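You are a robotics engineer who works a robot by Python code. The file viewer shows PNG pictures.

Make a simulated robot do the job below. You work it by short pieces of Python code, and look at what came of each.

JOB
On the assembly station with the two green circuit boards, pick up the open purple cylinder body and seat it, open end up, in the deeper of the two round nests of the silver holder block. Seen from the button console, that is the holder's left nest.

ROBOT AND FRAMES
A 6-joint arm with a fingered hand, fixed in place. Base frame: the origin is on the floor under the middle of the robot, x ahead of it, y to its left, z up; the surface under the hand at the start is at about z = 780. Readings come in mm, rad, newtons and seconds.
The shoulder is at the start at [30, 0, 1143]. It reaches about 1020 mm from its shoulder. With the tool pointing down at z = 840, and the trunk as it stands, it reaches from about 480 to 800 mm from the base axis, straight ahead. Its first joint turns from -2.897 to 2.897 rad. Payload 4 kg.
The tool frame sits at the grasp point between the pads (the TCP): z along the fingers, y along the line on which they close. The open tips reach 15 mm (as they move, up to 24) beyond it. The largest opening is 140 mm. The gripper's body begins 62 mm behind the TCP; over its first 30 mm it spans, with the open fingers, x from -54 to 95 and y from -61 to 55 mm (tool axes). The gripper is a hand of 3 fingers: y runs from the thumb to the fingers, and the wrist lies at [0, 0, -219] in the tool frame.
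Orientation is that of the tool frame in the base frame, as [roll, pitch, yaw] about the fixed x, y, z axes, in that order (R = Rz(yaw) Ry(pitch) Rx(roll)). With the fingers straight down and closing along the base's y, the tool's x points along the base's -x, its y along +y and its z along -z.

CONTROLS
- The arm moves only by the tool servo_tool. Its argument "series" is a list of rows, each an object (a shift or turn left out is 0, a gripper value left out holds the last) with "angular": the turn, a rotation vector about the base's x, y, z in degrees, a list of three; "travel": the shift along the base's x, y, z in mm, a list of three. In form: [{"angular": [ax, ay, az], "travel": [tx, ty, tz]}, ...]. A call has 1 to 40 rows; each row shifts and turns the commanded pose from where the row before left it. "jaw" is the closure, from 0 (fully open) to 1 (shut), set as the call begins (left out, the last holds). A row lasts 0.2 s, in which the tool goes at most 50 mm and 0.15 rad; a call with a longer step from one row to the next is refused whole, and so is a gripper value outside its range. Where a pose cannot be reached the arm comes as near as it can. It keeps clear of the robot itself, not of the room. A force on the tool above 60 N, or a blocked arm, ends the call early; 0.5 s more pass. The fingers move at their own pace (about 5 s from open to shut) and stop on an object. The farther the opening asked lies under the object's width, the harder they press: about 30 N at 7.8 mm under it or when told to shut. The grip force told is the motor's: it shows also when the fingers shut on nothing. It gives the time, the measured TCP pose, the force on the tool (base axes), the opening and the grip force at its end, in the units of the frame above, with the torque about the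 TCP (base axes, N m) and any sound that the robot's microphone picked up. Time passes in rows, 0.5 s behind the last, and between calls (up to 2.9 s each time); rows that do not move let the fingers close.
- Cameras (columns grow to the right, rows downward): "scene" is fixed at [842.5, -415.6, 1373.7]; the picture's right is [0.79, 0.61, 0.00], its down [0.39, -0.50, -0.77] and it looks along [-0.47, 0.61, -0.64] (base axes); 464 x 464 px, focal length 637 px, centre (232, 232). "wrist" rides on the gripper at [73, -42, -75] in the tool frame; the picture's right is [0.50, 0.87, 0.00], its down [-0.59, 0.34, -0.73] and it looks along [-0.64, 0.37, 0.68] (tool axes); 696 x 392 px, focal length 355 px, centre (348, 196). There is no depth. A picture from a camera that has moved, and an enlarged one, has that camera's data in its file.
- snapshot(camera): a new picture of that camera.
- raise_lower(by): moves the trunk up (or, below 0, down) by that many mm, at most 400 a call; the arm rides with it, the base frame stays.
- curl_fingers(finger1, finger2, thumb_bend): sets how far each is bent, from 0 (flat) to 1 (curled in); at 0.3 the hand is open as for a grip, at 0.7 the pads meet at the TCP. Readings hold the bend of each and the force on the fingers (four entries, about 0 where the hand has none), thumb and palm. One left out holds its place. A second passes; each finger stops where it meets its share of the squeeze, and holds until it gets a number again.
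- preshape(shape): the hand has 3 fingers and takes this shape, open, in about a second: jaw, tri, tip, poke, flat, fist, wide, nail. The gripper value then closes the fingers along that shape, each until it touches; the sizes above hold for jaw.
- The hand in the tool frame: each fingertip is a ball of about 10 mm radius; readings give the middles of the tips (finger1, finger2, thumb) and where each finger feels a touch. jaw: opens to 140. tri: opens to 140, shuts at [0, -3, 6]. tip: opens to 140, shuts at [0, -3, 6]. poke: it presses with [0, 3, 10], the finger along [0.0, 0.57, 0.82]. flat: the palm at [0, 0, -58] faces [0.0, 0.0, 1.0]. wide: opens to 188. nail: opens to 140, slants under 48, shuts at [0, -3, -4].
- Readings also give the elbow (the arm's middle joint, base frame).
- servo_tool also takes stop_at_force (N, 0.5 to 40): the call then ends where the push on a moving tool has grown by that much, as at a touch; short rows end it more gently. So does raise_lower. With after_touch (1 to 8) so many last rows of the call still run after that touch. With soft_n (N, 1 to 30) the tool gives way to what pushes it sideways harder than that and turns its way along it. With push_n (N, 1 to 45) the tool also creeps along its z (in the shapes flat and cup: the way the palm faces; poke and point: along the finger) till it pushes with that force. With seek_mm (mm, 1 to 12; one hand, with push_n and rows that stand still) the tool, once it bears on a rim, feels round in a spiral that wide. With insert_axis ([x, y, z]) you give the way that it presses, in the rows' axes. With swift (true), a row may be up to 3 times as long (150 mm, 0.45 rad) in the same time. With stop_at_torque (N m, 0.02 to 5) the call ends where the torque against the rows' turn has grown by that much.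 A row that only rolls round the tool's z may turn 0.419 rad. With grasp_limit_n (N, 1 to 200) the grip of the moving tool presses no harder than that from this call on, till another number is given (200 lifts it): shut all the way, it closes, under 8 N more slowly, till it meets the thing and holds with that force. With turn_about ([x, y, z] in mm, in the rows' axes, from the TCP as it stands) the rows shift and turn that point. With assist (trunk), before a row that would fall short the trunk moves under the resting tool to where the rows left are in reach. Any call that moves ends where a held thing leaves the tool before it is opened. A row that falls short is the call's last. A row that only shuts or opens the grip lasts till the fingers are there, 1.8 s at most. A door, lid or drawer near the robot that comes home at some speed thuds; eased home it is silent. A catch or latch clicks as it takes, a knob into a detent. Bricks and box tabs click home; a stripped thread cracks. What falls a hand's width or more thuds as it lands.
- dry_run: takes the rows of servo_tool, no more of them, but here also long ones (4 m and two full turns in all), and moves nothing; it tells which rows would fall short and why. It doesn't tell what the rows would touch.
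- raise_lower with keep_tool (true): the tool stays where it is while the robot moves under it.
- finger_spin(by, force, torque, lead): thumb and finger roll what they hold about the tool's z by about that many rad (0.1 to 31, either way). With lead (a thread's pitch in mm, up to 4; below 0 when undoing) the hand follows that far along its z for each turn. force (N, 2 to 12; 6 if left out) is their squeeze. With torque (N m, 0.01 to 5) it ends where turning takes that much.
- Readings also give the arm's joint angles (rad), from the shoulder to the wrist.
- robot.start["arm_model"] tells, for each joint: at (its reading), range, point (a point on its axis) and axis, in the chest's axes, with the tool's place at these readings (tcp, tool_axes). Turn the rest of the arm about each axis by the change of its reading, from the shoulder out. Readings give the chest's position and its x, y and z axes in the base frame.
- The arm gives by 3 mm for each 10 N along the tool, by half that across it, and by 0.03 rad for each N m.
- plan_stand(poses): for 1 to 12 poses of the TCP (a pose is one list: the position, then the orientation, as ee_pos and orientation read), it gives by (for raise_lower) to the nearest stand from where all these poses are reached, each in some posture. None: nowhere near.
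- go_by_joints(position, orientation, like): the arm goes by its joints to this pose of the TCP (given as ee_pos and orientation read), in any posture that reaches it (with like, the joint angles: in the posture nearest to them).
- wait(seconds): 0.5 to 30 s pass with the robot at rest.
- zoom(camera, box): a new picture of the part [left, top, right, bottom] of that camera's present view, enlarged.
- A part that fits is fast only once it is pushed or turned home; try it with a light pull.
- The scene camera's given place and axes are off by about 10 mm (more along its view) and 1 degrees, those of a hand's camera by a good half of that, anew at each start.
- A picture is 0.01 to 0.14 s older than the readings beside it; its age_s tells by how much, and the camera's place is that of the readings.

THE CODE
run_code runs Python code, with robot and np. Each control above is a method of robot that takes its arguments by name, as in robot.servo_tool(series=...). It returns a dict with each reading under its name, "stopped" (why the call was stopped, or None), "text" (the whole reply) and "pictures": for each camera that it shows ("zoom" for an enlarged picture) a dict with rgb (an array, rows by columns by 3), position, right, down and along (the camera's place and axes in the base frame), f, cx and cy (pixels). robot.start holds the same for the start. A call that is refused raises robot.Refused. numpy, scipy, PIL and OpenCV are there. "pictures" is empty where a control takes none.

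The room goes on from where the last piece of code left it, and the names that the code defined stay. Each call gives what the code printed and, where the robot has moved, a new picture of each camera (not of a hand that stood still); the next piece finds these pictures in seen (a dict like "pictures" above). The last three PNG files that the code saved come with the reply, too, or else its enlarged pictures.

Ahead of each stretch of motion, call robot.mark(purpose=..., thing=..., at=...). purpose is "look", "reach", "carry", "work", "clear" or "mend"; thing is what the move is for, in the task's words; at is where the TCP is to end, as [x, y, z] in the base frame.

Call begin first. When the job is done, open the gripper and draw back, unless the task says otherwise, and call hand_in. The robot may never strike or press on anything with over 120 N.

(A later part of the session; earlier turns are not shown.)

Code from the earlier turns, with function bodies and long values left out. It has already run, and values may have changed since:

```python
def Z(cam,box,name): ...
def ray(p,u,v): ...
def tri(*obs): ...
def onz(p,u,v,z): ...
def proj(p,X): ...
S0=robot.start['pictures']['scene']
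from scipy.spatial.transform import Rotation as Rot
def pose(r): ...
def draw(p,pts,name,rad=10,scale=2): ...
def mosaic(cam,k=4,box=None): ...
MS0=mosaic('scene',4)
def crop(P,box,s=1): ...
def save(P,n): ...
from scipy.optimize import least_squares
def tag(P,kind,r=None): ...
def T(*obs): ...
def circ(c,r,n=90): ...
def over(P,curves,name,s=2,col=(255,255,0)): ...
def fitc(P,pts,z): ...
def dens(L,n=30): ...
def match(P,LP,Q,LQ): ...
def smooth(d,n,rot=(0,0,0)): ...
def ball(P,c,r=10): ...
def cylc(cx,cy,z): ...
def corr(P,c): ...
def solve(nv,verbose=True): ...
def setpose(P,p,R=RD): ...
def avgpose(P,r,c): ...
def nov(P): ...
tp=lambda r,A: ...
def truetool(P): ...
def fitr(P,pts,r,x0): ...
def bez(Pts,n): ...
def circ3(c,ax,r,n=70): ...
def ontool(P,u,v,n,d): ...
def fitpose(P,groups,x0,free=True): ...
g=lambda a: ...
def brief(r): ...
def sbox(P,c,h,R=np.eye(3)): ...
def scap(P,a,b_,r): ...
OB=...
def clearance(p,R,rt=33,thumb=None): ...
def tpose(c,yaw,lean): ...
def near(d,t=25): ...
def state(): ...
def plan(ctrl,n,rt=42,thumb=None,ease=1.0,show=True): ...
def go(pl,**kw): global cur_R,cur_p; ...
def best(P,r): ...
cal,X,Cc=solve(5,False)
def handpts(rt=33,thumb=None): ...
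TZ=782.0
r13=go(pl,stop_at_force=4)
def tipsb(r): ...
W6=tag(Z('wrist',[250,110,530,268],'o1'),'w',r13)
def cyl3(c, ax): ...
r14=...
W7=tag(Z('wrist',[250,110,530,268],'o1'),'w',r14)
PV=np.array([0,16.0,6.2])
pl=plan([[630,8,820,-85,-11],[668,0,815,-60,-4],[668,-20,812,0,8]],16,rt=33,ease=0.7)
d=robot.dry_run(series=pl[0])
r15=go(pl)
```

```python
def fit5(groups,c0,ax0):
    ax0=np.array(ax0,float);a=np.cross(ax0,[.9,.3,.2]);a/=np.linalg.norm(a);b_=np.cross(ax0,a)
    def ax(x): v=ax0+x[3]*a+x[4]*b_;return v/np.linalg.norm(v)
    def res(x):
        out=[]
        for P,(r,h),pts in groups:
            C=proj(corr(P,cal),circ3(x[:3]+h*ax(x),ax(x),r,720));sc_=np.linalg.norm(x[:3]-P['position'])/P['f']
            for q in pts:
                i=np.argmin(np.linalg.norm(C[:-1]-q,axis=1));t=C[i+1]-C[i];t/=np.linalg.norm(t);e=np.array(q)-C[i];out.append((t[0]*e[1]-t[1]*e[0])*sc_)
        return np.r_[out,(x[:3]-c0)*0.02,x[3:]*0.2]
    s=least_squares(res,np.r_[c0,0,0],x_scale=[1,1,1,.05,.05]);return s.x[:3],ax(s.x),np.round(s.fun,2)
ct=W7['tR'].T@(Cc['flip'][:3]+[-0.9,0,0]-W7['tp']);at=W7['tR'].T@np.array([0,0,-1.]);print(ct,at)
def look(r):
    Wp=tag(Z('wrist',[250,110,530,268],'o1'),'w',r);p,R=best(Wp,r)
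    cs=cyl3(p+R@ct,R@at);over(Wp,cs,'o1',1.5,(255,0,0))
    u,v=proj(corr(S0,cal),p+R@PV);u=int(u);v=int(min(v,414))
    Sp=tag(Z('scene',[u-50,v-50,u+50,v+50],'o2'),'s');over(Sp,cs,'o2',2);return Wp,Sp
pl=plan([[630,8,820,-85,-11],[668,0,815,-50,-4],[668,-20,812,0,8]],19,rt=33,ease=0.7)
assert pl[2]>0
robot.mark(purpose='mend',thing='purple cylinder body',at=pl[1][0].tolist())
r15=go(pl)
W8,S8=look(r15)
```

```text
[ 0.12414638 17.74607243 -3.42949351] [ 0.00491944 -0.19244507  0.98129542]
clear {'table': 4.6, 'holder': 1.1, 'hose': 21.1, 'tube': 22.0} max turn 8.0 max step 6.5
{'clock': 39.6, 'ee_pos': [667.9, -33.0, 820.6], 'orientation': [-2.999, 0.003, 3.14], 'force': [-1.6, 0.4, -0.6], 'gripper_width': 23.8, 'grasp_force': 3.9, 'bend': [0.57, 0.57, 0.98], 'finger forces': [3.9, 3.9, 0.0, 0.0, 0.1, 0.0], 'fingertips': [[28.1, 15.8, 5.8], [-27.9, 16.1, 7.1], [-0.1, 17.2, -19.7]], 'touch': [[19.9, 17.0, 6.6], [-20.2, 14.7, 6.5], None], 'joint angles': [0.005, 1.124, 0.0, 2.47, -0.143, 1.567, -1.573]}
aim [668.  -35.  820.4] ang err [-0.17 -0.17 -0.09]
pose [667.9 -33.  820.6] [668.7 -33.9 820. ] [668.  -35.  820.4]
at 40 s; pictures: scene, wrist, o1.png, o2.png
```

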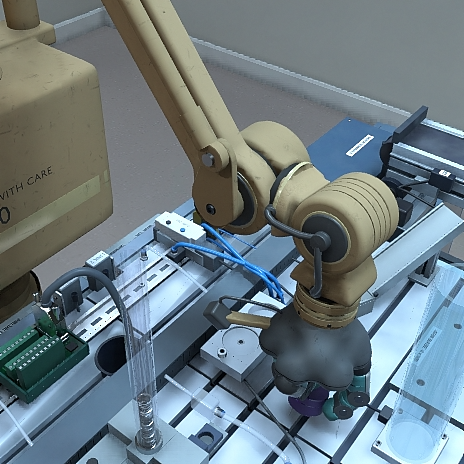

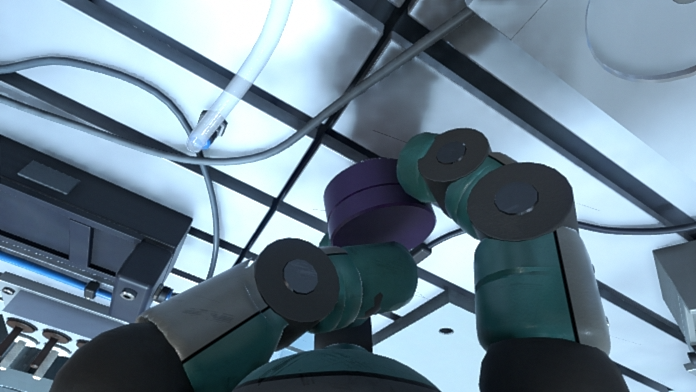

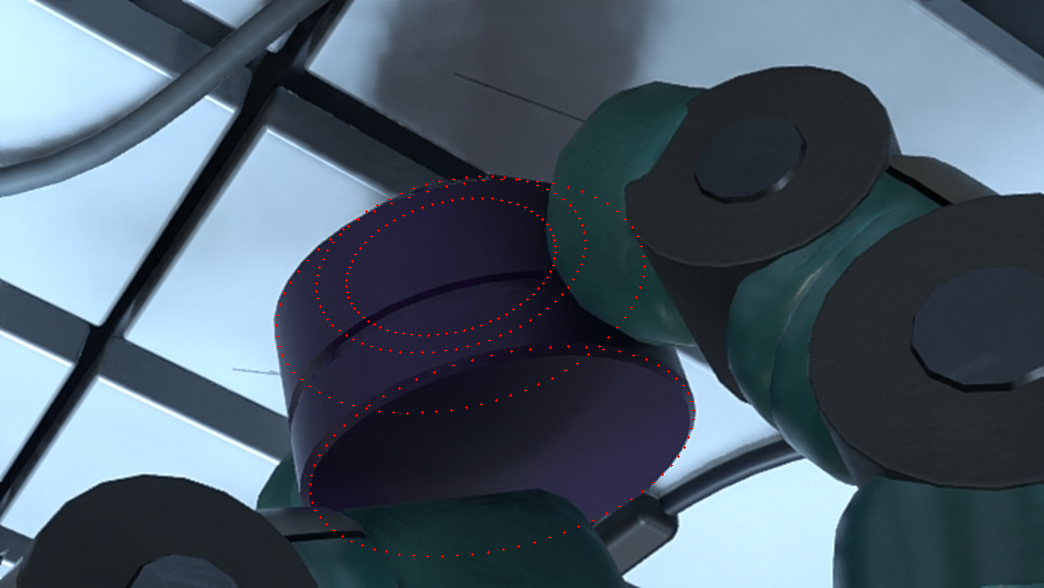

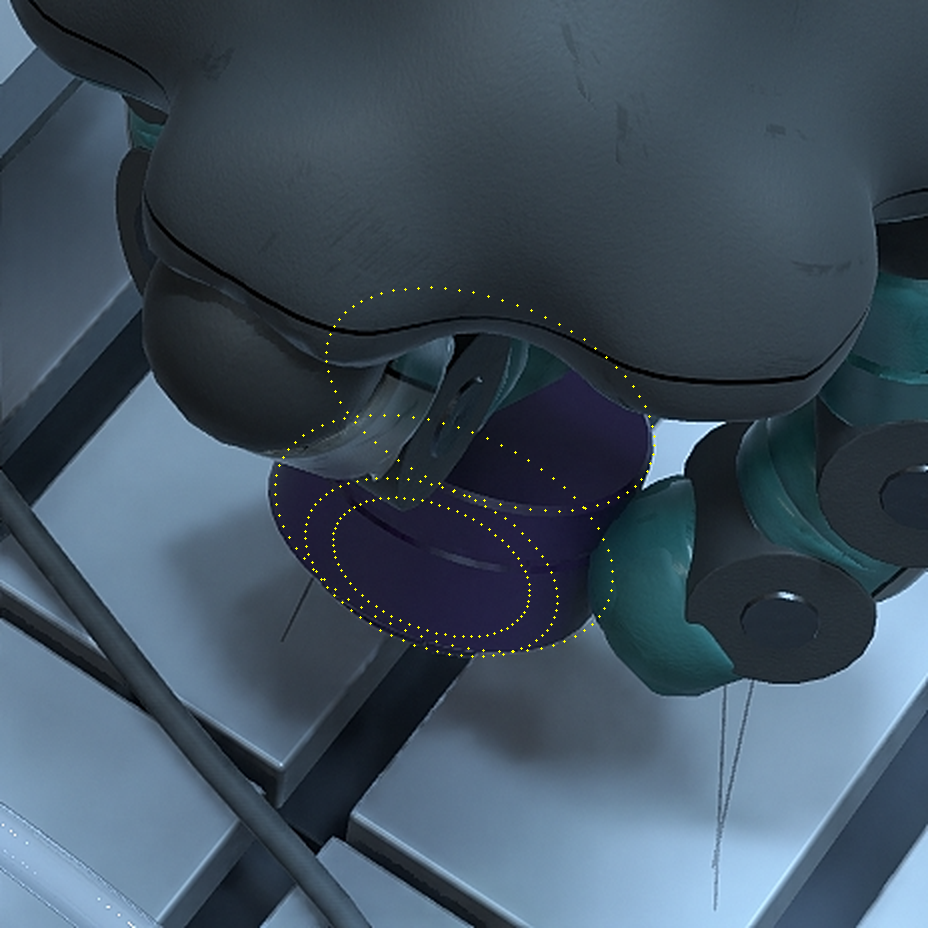

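```python
Q=corr(S8,cal);print([onz(Q,u/2,v/2,TZ).round(1) for u,v in [(283,766),(400,641),(350,815),(470,660)]])
Q=corr(W8,cal);print([onz(Q,u/1.5,v/1.5,TZ).round(1) for u,v in [(283,88),(395,194),(310,55),(480,172)]])
pl=plan([[668.5,-29,812,0,69]],12,rt=33,ease=0.7)
print(near(clearance(*tpose([668.5,-29,804,][:3],0,69),33)),near(clearance(*tpose([668.5,-29,804,][:3],0,69),40)))
assert pl[2]>5
d=robot.dry_run(series=pl[0]);assert 'every row is in reach' in d['text']
robot.mark(purpose='mend',thing='purple cylinder body',at=pl[1][0].tolist())
r16=go(pl,stop_at_force=6)
W9,S9=look(r16)
MS9=tag(mosaic('scene',3,[200,150,464,464]),'s');save(MS9,'o3')
```

```text
[array([664.3, -47.2, 782. ]), array([665.9, -24.7, 782. ]), array([673.8, -47.8, 782. ]), array([673.7, -21.8, 782. ])]
[array([668.7, -48. , 782. ]), array([674.1, -29.7, 782. ]), array([663.1, -47.6, 782. ]), array([665.4, -23.2, 782. ])]
clear {'table': 16.5, 'holder': 11.6, 'tube': 19.8, 'tbase': 16.0, 'clip': 18.8, 'board': 24.0} max turn 6.8 max step 1.4
{'table': 8.5, 'holder': 11.6, 'ramp': 19.2, 'tube': 19.8, 'tbase': 11.1, 'clip': 11.6, 'board': 22.7} {'table': 5.2, 'holder': 7.4, 'ramp': 19.2, 'tube': 15.5, 'tbase': 7.8, 'clip': 10.0, 'board': 22.7}
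{'clock': 42.4, 'ee_pos': [667.6, -28.9, 830.1], 'orientation': [-1.955, 0.001, -3.138], 'force': [-0.2, 0.6, -0.5], 'gripper_width': 23.7, 'grasp_force': 3.9, 'bend': [0.57, 0.57, 0.98], 'finger forces': [3.9, 3.9, 0.1, 0.0, 0.1, 0.1], 'fingertips': [[28.1, 15.8, 5.8], [-27.9, 16.1, 7.1], [-0.1, 17.2, -19.7]], 'touch': [[19.4, 17.2, 7.8], [-19.8, 15.2, 5.7], None], 'joint angles': [-0.265, 1.457, 0.0, 2.512, -1.175, 1.812, -1.47]}
aim [668.5 -28.9 829.2] ang err [ 1.01 -0.06  0.21]
pose [667.6 -28.9 830.1] [667.5 -29.4 831.3] [668.5 -28.9 829.2]
at 42 s; pictures: scene, wrist, o1.png, o2.png, o3.png
```

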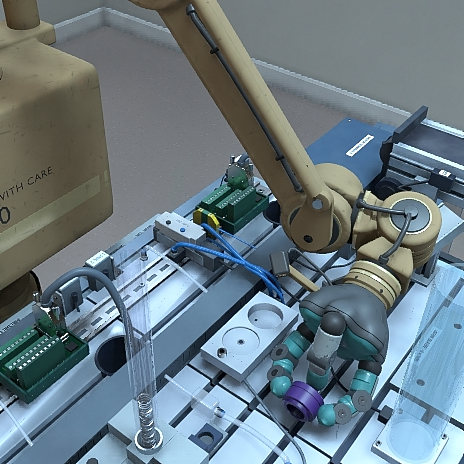

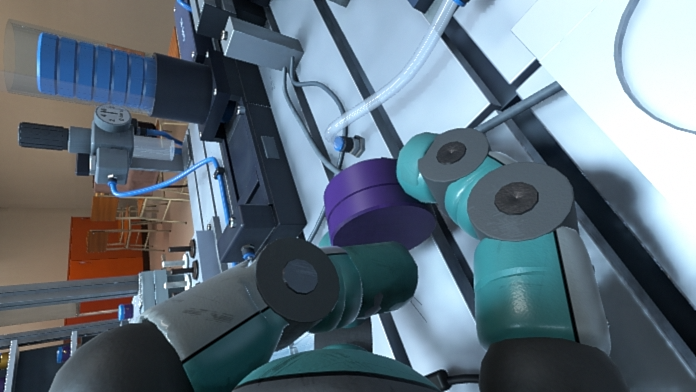

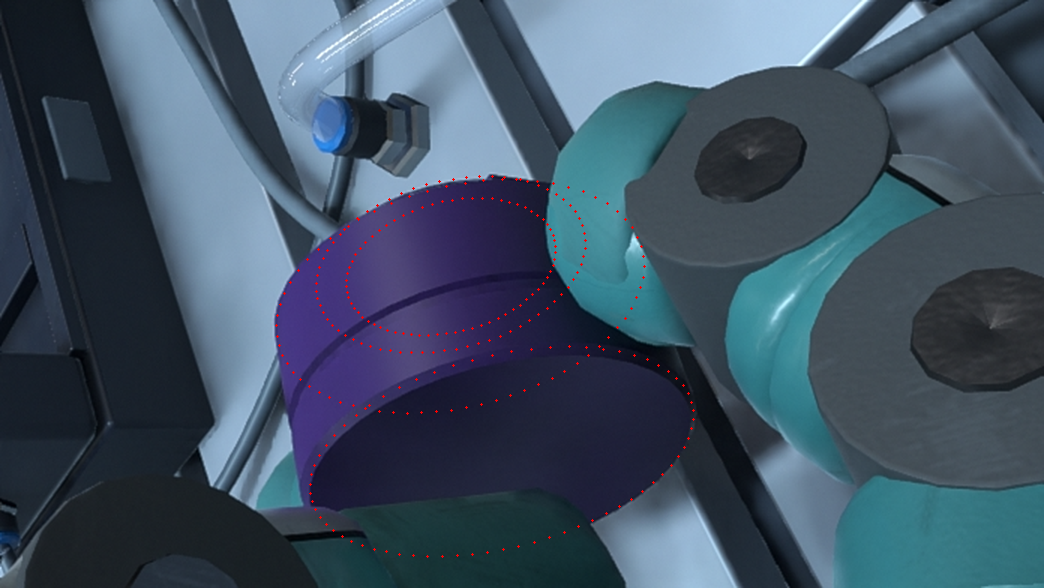

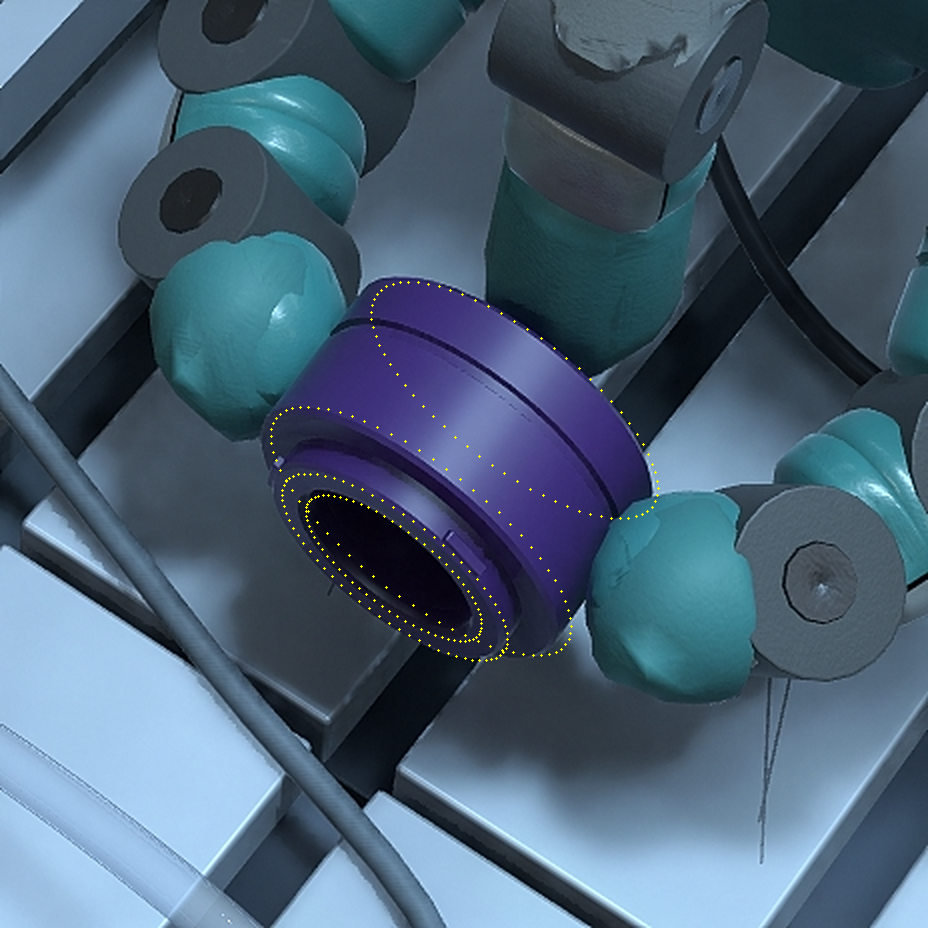

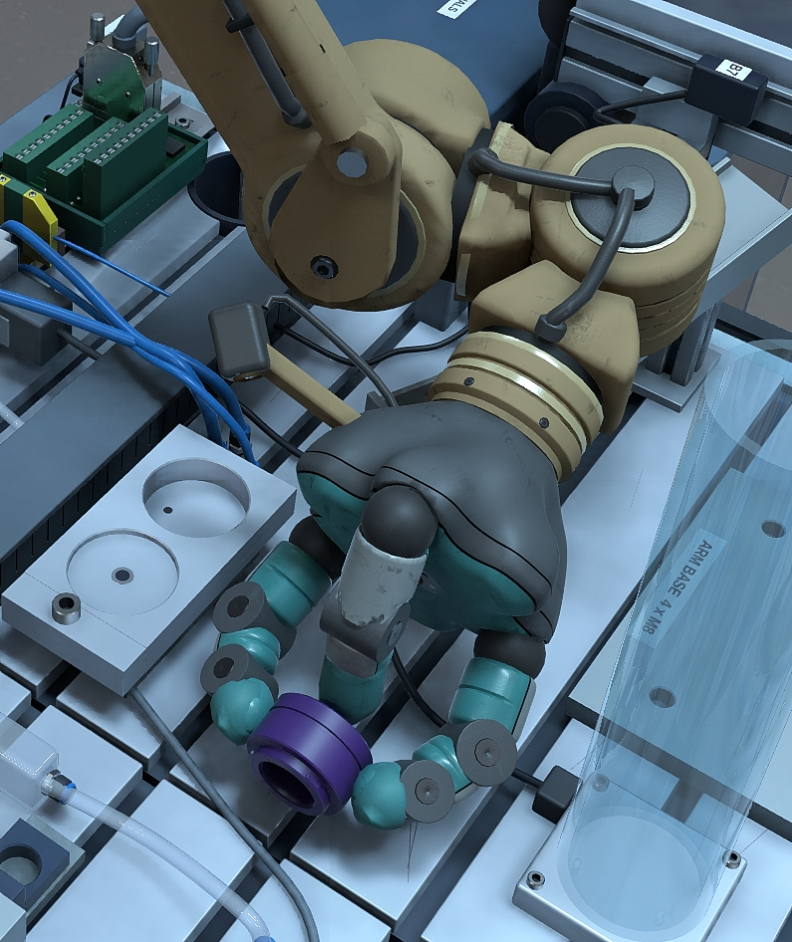

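```python
pl=plan([[669.3,-24,809,0,70],[669.3,-24,802.3,0,70]],6,rt=33,ease=0.7)
assert pl[2]>3
robot.mark(purpose='mend',thing='purple cylinder body',at=pl[1][0].tolist())
r17=go(pl,stop_at_force=2)
W9,S9=look(r17)
C=np.vstack(cyl3(W9['tp']+W9['tR']@ct,W9['tR']@at));print('lowest',C[C[:,2].argmin()],W9['tR']@at)
```

```text
clear {'table': 6.6, 'holder': 11.6, 'ramp': 10.9, 'tube': 18.6, 'tbase': 7.4, 'clip': 7.1, 'board': 18.8} max turn 0.3 max step 2.5
{'clock': 43.4, 'ee_pos': [666.6, -27.4, 830.0], 'orientation': [-1.955, 0.001, -3.138], 'force': [0.3, -0.3, -0.3], 'gripper_width': 23.7, 'grasp_force': 4.1, 'bend': [0.57, 0.57, 0.98], 'finger forces': [3.9, 3.9, 0.0, 0.0, 0.0, 0.0], 'fingertips': [[28.1, 15.8, 5.8], [-27.9, 16.1, 7.1], [-0.1, 17.2, -19.7]], 'touch': [[20.1, 17.3, 7.1], [-19.8, 14.6, 5.5], None], 'joint angles': [-0.271, 1.457, 0.0, 2.513, -1.175, 1.817, -1.468]}
aim [669.3 -23.6 819.5] ang err [ 2.01 -0.05  0.21]
pose [666.6 -27.4 830. ] [664.7 -27.9 829.2] [669.3 -23.6 819.5]
lowest [667.3925866  -31.74901812 787.73454489] [-0.00074184 -0.98190126 -0.18939207]
at 43 s; pictures: scene, wrist, o1.png, o2.png
```

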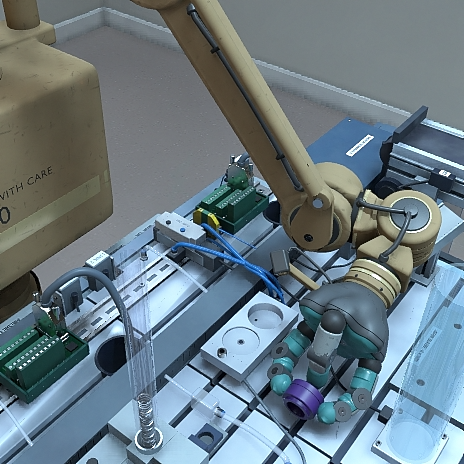

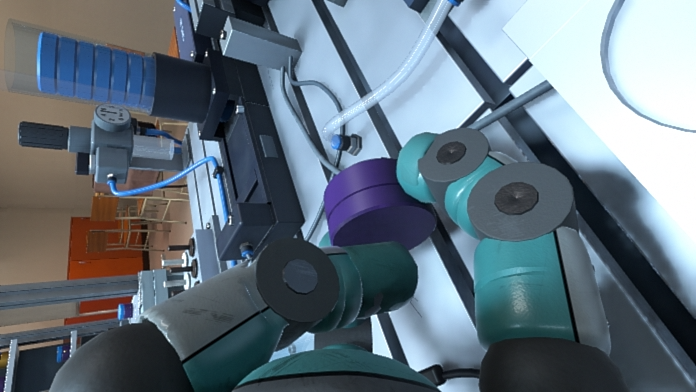

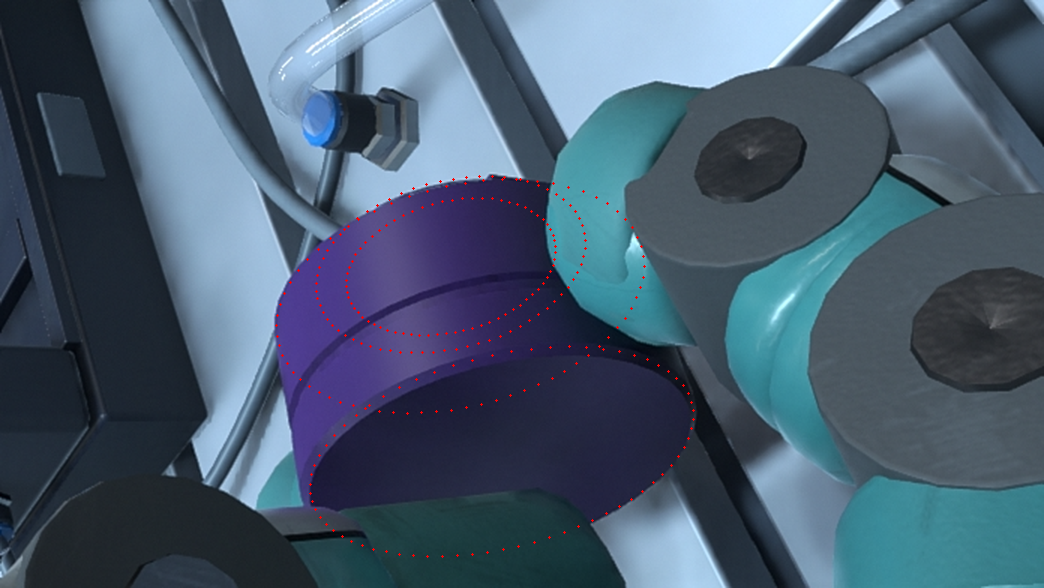

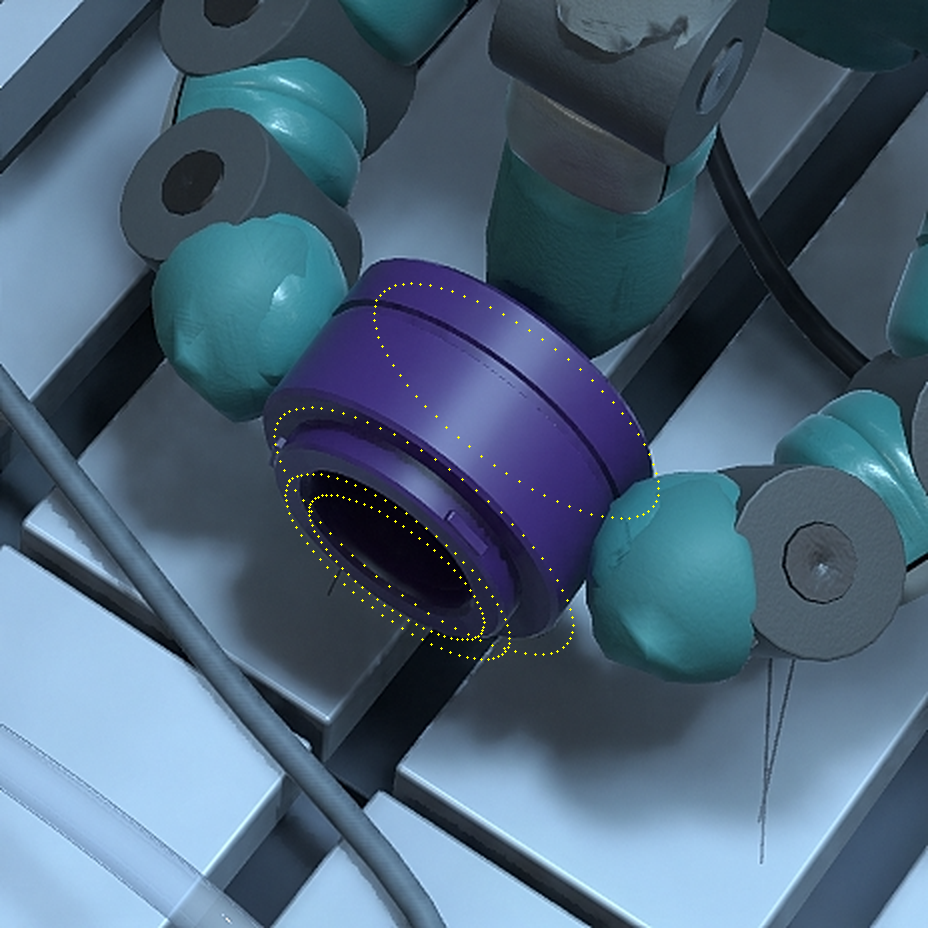

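```python
print(r17['text'])
print([ (lambda o,d:(o+d*(x-o[0])/d[0]).round())(*ray(corr(MS0,cal),453,850)) for x in (100,150,200,250)])
def p6(p,R): return list(map(float,np.r_[p,Rot.from_matrix(R).as_euler('xyz')]))
print(robot.plan_stand(poses=[p6(*tpose([669,-24,795],0,72)),p6(*tpose([669,-24,800],0,-15)),p6(*tpose([567,60,820],0,0)),p6(*tpose([567,60,980],0,0))])['text'])
```

```text
clock: 43.4
ee_pos: [666.6, -27.4, 830.0]
orientation: [-1.955, 0.001, -3.138]
force: [0.3, -0.3, -0.3]
wrist_torque: [-0.01, -0.02, 0.04]
gripper_width: 23.7
grasp_force: 4.1
shape: fingers
bend: [0.57, 0.57, 0.98]
finger forces: [3.9, 3.9, 0.0, 0.0, 0.0, 0.0]
fingertips: [[28.1, 15.8, 5.8], [-27.9, 16.1, 7.1], [-0.1, 17.2, -19.7]]
touch: [[20.1, 17.3, 7.1], [-19.8, 14.6, 5.5], -]
joint angles: [-0.271, 1.457, 0.0, 2.513, -1.175, 1.817, -1.468]
elbow: [379.7, 98.6, 1185.9]
out of reach, approached as far as the arm can: row 4 (row 4: joint 2 at its end (1 is at the shoulder); short by 4.0 mm and 0.0 rad)
joints allow a turn about the tool's z of: [4.363, -1.396]
trunk travel left (down, up): [-143.0, 447.0]
chest position: [0.7, 0.7, 1142.9]
chest axes: [[1.0, 0.0, -0.0003], [0.0, 1.0, -0.0001], [0.0003, 0.0001, 1.0]]
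[array([100., 228., 628.]), array([150., 185., 679.]), array([200., 143., 729.]), array([250., 100., 780.])]
by: -100.0
at 43 s; pictures: scene, wrist
```

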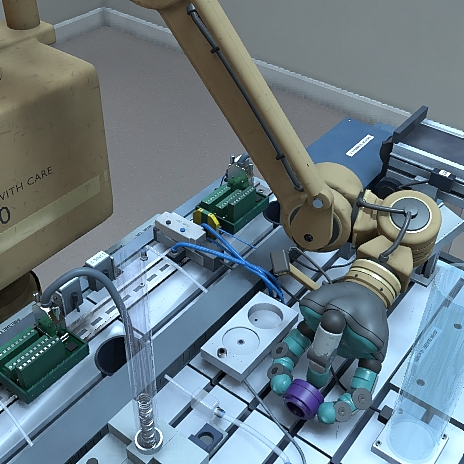

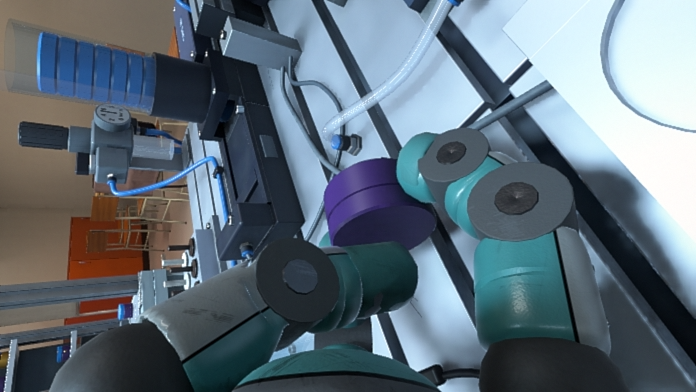

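```python
r18=robot.raise_lower(by=-50,keep_tool=True);print(r18['text'])
cur_p,cur_R=pose(r18)
W9,S9=look(r18)
C=np.vstack(cyl3(W9['tp']+W9['tR']@ct,W9['tR']@at));print('lowest',C[C[:,2].argmin()],W9['tR']@at,state())
def go(pl,**kw):
    global cur_p,cur_R
    d=robot.dry_run(series=pl[0]);assert 'every row is in reach' in d['text'],d['text']
    r=robot.servo_tool(series=pl[0],**kw)
    if r['stopped'] or 'out of reach' in r['text']: cur_p,cur_R=pose(r);print(r['text'].splitlines()[-5:])
    else: cur_p,cur_R=pl[1]
    brief(r);print('aim',cur_p.round(1),'ang err',np.degrees(Rot.from_matrix(pose(r)[1]@cur_R.T).as_rotvec()).round(2));return r
```

```text
clock: 44.9
ee_pos: [666.6, -27.7, 829.5]
orientation: [-1.951, 0.005, -3.138]
force: [-0.4, 0.1, -0.5]
wrist_torque: [0.0, -0.03, 0.01]
gripper_width: 23.7
grasp_force: 3.5
shape: fingers
bend: [0.57, 0.57, 0.98]
finger forces: [3.8, 3.9, 0.1, 0.0, 0.1, 0.0]
fingertips: [[28.1, 15.8, 5.8], [-27.9, 16.1, 7.1], [-0.1, 17.2, -19.7]]
touch: [[19.1, 18.1, 7.1], [-19.7, 14.8, 6.4], -]
joint angles: [-0.271, 1.34, 0.0, 2.487, -1.18, 1.815, -1.464]
elbow: [370.8, 97.5, 1179.4]
trunk travel left (down, up): [-93.0, 497.0]
chest position: [0.4, 0.0, 1094.5]
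chest axes: [[1.0, 0.0, -0.0004], [0.0, 1.0, -0.0002], [0.0004, 0.0002, 1.0]]
pose [666.6 -27.7 829.5] [664.7 -26.8 829.7] [666.6 -27.7 829.5]
lowest [666.58391309 -32.99847607 791.11592992] [ 0.00060881 -0.98274892 -0.18494375] [666.68514213 -27.51919149 812.34190981   0.20584389  68.21618098]
at 45 s; pictures: scene, wrist, o1.png, o2.png
```

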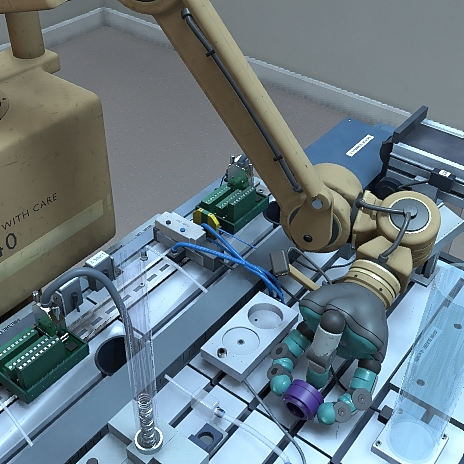

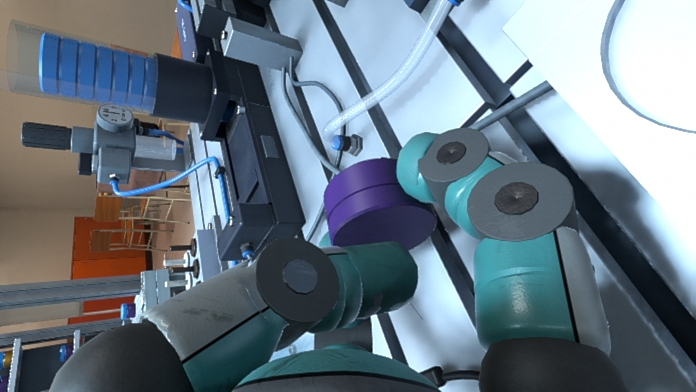

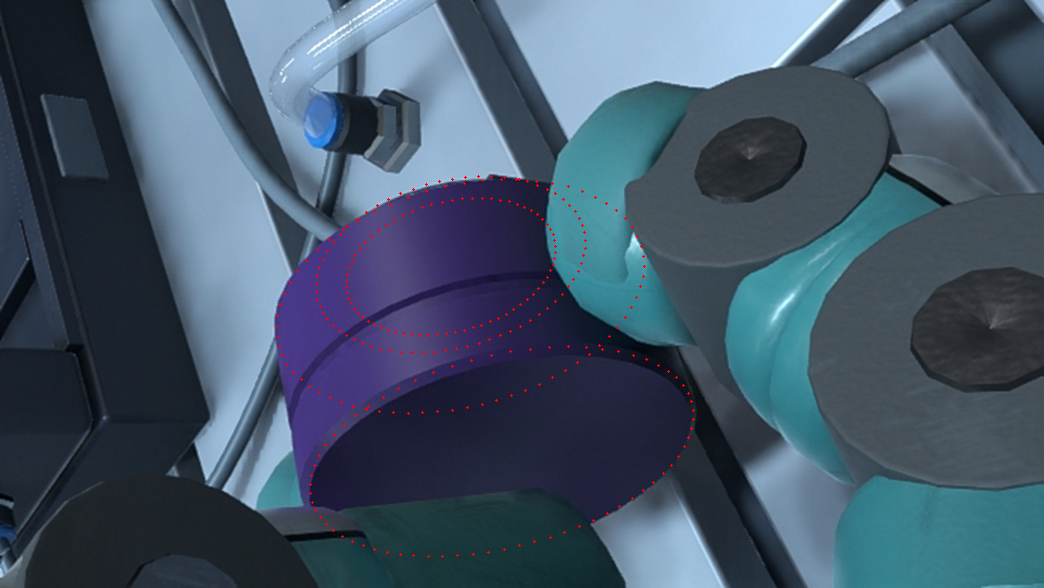

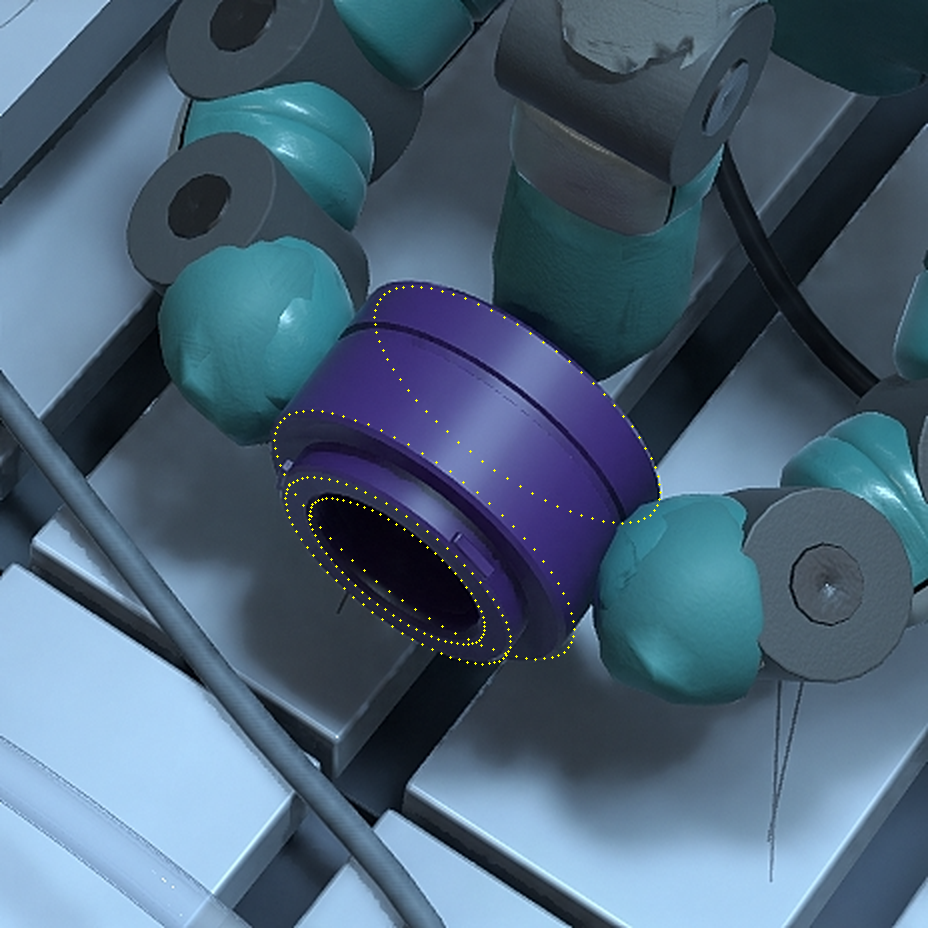

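```python
cur_p=np.array([666.3,-27.3,829.7])
pl=plan([[669,-24.5,809,0,69.5],[669,-24.5,802.3,0,69.5]],6,rt=33,ease=0.7)
assert pl[2]>3
robot.mark(purpose='mend',thing='purple cylinder body',at=pl[1][0].tolist())
r19=go(pl,stop_at_force=2)
W9,S9=look(r19)
C=np.vstack(cyl3(W9['tp']+W9['tR']@ct,W9['tR']@at));print('lowest',C[C[:,2].argmin()],W9['tR']@at,W9['tp']+W9['tR']@ct)
```

```text
clear {'table': 6.7, 'holder': 9.4, 'ramp': 13.3, 'tube': 18.9, 'tbase': 8.0, 'clip': 7.7, 'board': 20.2} max turn 0.4 max step 2.5
{'clock': 46.4, 'ee_pos': [668.4, -23.8, 820.1], 'orientation': [-1.929, -0.003, -3.139], 'force': [-0.9, -0.4, -0.1], 'gripper_width': 23.7, 'grasp_force': 3.3, 'bend': [0.57, 0.57, 0.98], 'finger forces': [3.9, 3.8, 0.0, 0.0, 0.0, 0.0], 'fingertips': [[28.1, 15.8, 5.8], [-27.9, 16.1, 7.1], [-0.1, 17.2, -19.7]], 'touch': [[20.5, 16.4, 7.3], [-20.1, 14.9, 6.2], None], 'joint angles': [-0.278, 1.382, 0.0, 2.482, -1.197, 1.827, -1.475]}
aim [669.  -24.3 819.5] ang err [0.02 0.17 0.15]
pose [668.4 -23.8 820.1] [668.1 -24.1 819.9] [669.  -24.3 819.5]
lowest [669.0285664  -30.47448717 781.4916536 ] [-0.00203667 -0.98635089 -0.16464438] [668.32156522 -14.62838005 804.39931691]
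at 46 s; pictures: scene, wrist, o1.png, o2.png
```

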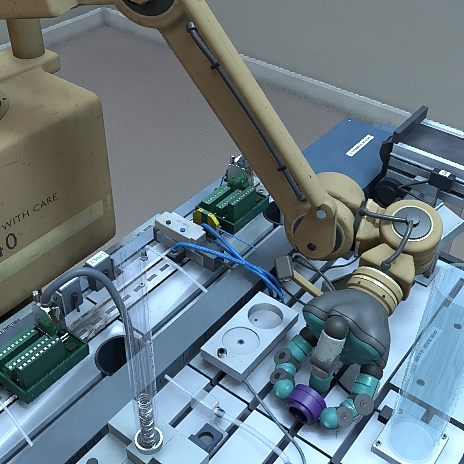

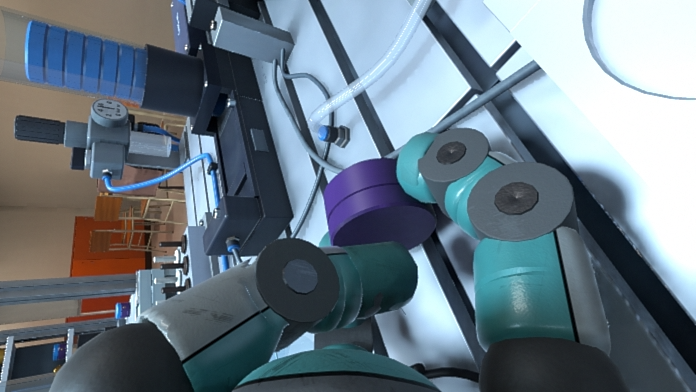

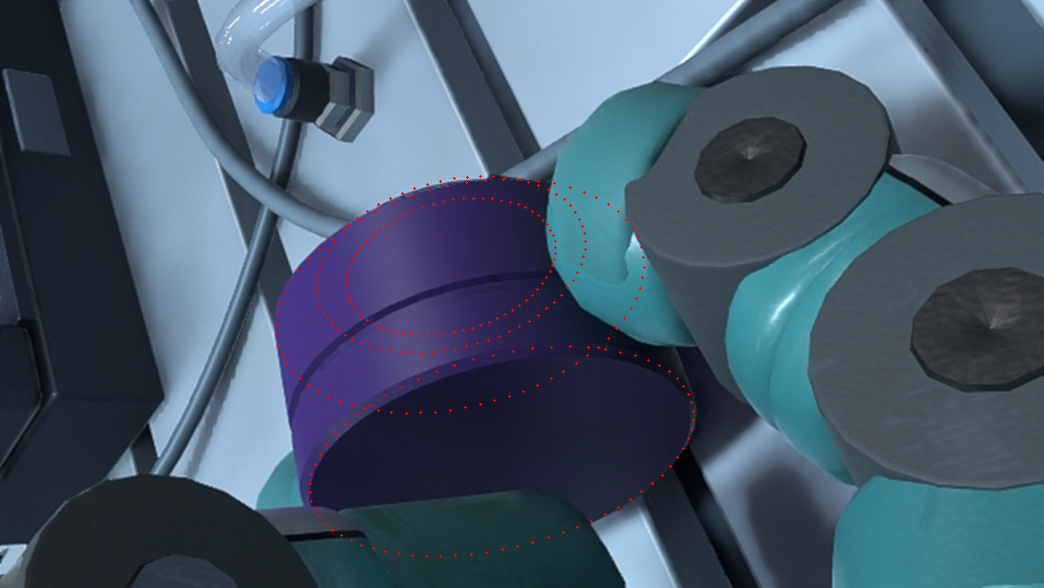

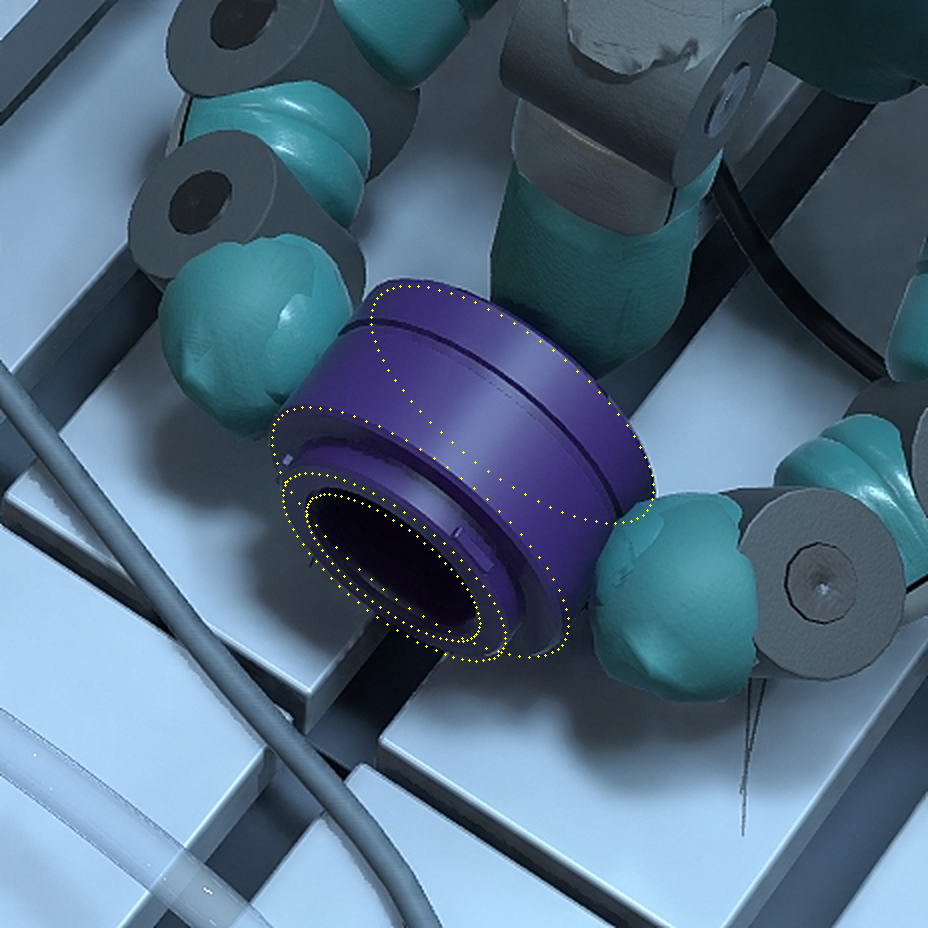

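```python
pl=plan([state()+[0.3,0,-2.0,0,0]],4,rt=33,ease=0)
r20=go(pl,stop_at_force=1.5)
r21=robot.curl_fingers(finger1=0.535,finger2=0.535);brief(r21)
W9,S9=look(r21)
```

```text
clear {'table': 4.7, 'holder': 12.1, 'ramp': 11.5, 'tube': 18.6, 'tbase': 7.1, 'clip': 5.9, 'board': 18.7} max turn 0.0 max step 0.5
{'clock': 47.4, 'ee_pos': [671.1, -24.3, 818.1], 'orientation': [-1.933, -0.004, -3.138], 'force': [0.2, -0.2, 0.5], 'gripper_width': 23.7, 'grasp_force': 4.0, 'bend': [0.57, 0.57, 0.98], 'finger forces': [4.0, 3.9, 0.0, 0.0, 0.1, 0.0], 'fingertips': [[28.1, 15.8, 5.8], [-27.8, 16.6, 6.0], [-0.1, 17.2, -19.7]], 'touch': [[19.9, 16.8, 7.5], [-19.9, 14.9, 6.4], None], 'joint angles': [-0.276, 1.389, 0.0, 2.48, -1.197, 1.826, -1.475]}
aim [669.3 -24.3 817.5] ang err [0.25 0.23 0.21]
{'clock': 48.7, 'ee_pos': [670.0, -24.4, 817.9], 'orientation': [-1.933, -0.004, -3.138], 'force': [0.8, -0.8, 0.1], 'mean force': [0.07, 0.0, 0.16], 'gripper_width': 27.4, 'grasp_force': 0.0, 'bend': [0.54, 0.54, 0.98], 'finger forces': [0.0, 0.0, 0.0, 0.0, 0.0, 0.1], 'fingertips': [[34.3, 19.6, 5.9], [-34.1, 19.8, 5.6], [-0.1, 17.2, -19.7]], 'joint angles': [-0.276, 1.389, 0.0, 2.482, -1.197, 1.826, -1.475]}
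pose [670.  -24.4 817.9] [668.  -24.2 817. ] [669.3 -24.3 817.5]
at 49 s; pictures: scene, wrist, o1.png, o2.png
```

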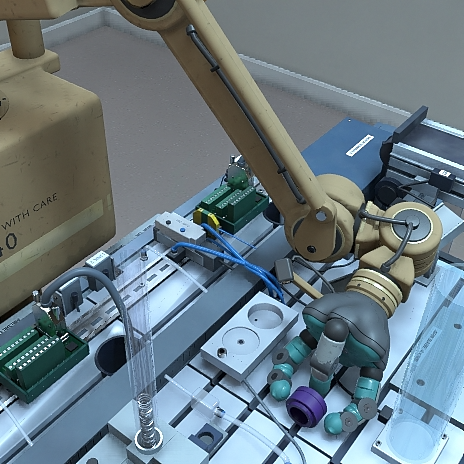

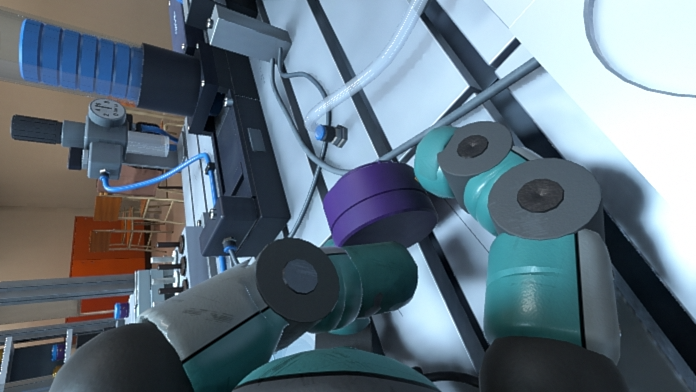

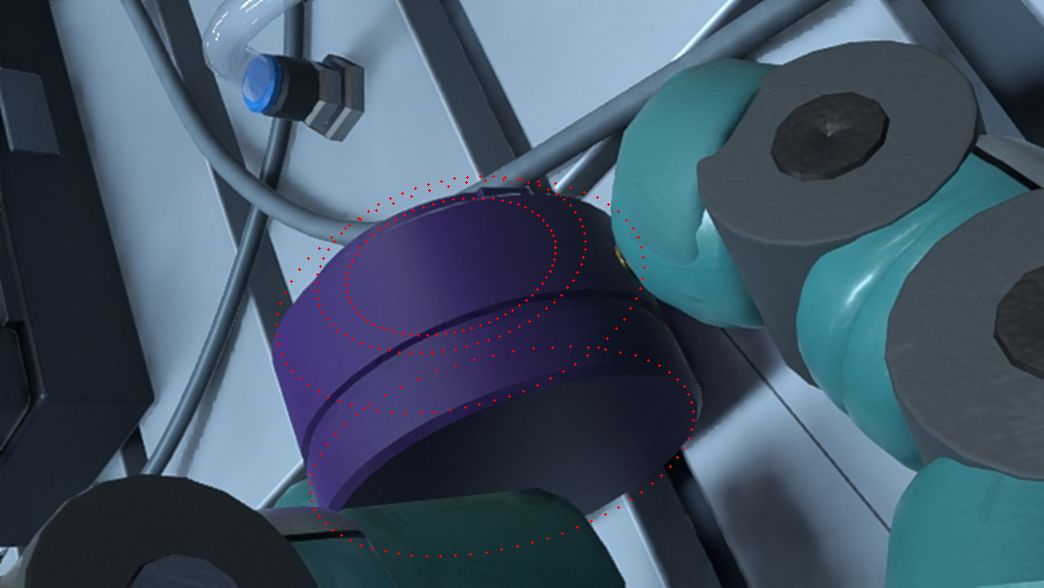

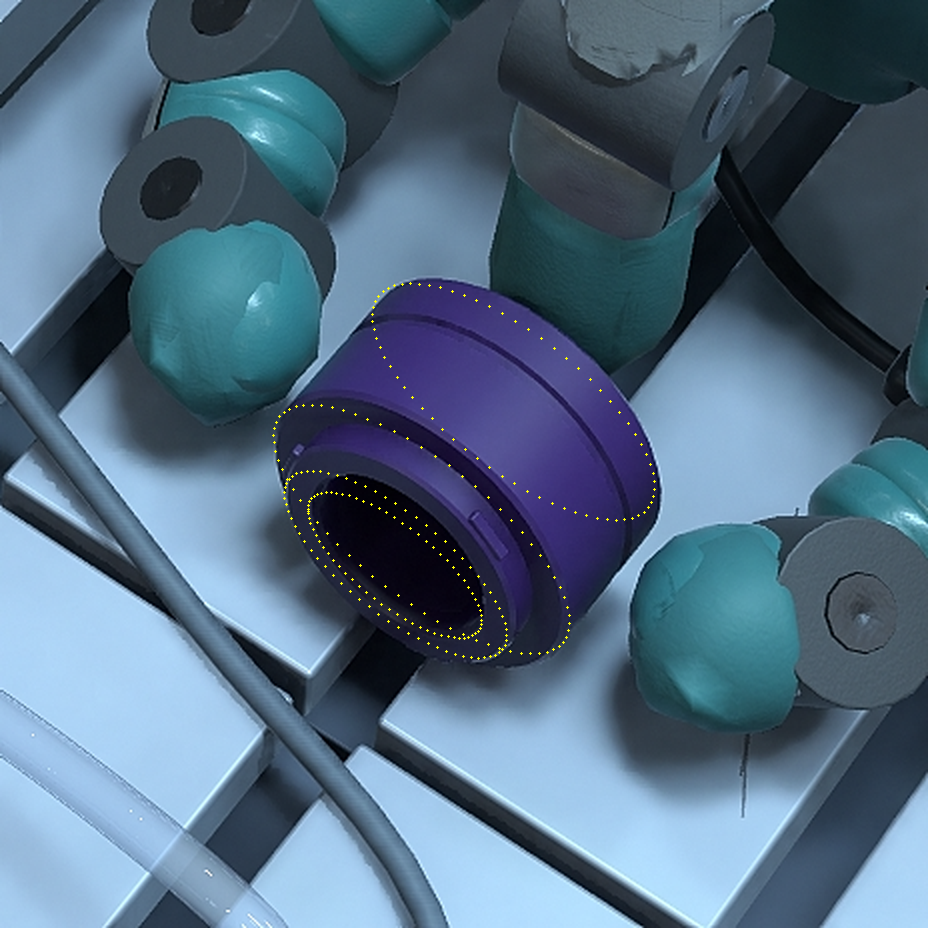

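```python
h2=lambda L,s=2:[(u/s,v/s) for u,v in L]
c,a,e=fit5([(S9,(20,.7),h2([(435,278),(661,495),(570,340)])),(S9,(20,19.4),h2([(274,440),(515,667)])),(W9,(19.2,0),h2([(580,374),(400,442),(695,425)],1.5)),(W9,(20,19.4),h2([(273,350),(380,232),(580,200)],1.5))],[668.7,-11.5,801.4],[0,-1,0])
print(c,a,e)
def setcyl(c,a):
    c=np.array(c,float);a=np.array(a,float)
    def f(P):
        h=(P-c)@a;r=np.linalg.norm(P-c-h[:,None]*a,axis=1);o=[]
        for R_,h0,h1 in ((20,0,20),(16,20,24.7)):
            q=np.c_[r-R_,np.abs(h-(h0+h1)/2)-(h1-h0)/2];o.append(np.linalg.norm(np.maximum(q,0),axis=1)+np.minimum(q.max(1),0))
        return np.minimum(*o)
    OB['cyl']=f
setcyl([668.7,c[1],801.4],[0,-1,0])
pl=plan([[668.8,-18,825,0,55],[668.8,-23.5,832,0,-10]],14,rt=39.5,ease=0.6)
assert pl[2]>0
robot.mark(purpose='mend',thing='purple cylinder body',at=pl[1][0].tolist())
r22=go(pl)
r23=robot.curl_fingers(thumb_bend=0.7);brief(r23)
```

```text
[669.55238022 -14.38225971 799.8453528 ] [-0.03728373 -0.99930339 -0.00162865] [-0.02  0.1   0.23  0.5   0.22  0.07 -0.02 -0.25 -0.07 -0.25  0.33  0.02 -0.06 -0.03  0.    0.01]
clear {'table': 1.6, 'holder': 8.3, 'ramp': 11.5, 'tube': 14.6, 'tbase': 3.2, 'clip': 4.3, 'board': 18.7, 'cyl': 2.7} max turn 8.6 max step 3.2
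{'clock': 52.0, 'ee_pos': [668.3, -39.8, 835.1], 'orientation': [2.973, 0.003, -3.14], 'force': [-0.1, -0.5, 1.3], 'gripper_width': 28.1, 'grasp_force': 0.1, 'bend': [0.53, 0.53, 0.98], 'finger forces': [0.0, 0.1, 0.1, 0.1, 0.0, 0.0], 'fingertips': [[34.2, 19.6, 5.0], [-35.0, 20.6, 5.6], [-0.1, 17.2, -19.7]], 'joint angles': [0.12, 1.0, 0.0, 2.363, 0.168, 1.587, -1.689]}
aim [668.8 -40.3 835.3] ang err [-0.34 -0.17  0.09]
{'clock': 53.3, 'ee_pos': [668.6, -39.7, 834.6], 'orientation': [2.974, 0.003, -3.14], 'force': [-0.4, 0.1, 0.2], 'mean force': [-0.05, -0.16, 0.04], 'gripper_width': 29.1, 'grasp_force': 0.1, 'bend': [0.53, 0.53, 0.74], 'finger forces': [0.0, 0.1, 0.1, 0.0, 0.0, 0.0], 'fingertips': [[34.2, 19.6, 5.0], [-35.0, 20.6, 5.6], [0.8, -7.0, 3.3]], 'joint angles': [0.12, 1.002, 0.0, 2.363, 0.168, 1.587, -1.689]}
at 53 s; pictures: scene, wrist
```

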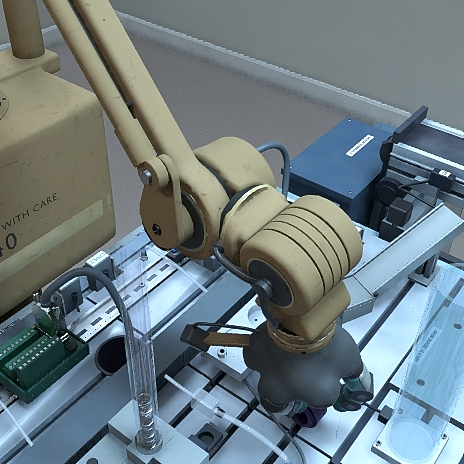

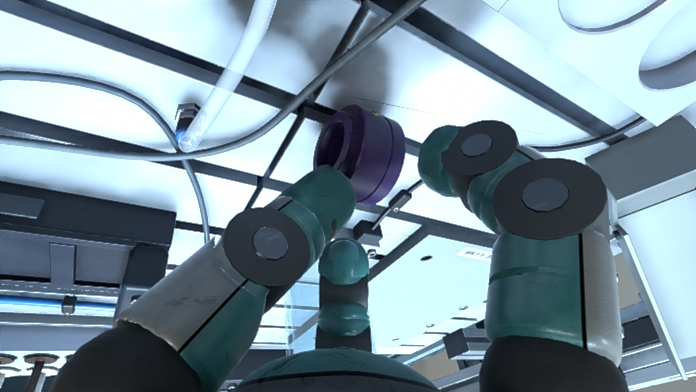

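```python
W10=tag(Z('wrist',[250,85,482,215],'o1'),'w',r23);best(W10,r23)
over(W10,cyl3([668.7,-13,801.2],[0,-1,0])+[np.array(list(X.values()))],'o1',2,(255,0,0))
```

```text
pose [668.6 -39.7 834.6] [668.5 -40.6 834.2] [668.8 -40.3 835.3]
at 53 s; pictures: o1.png
```

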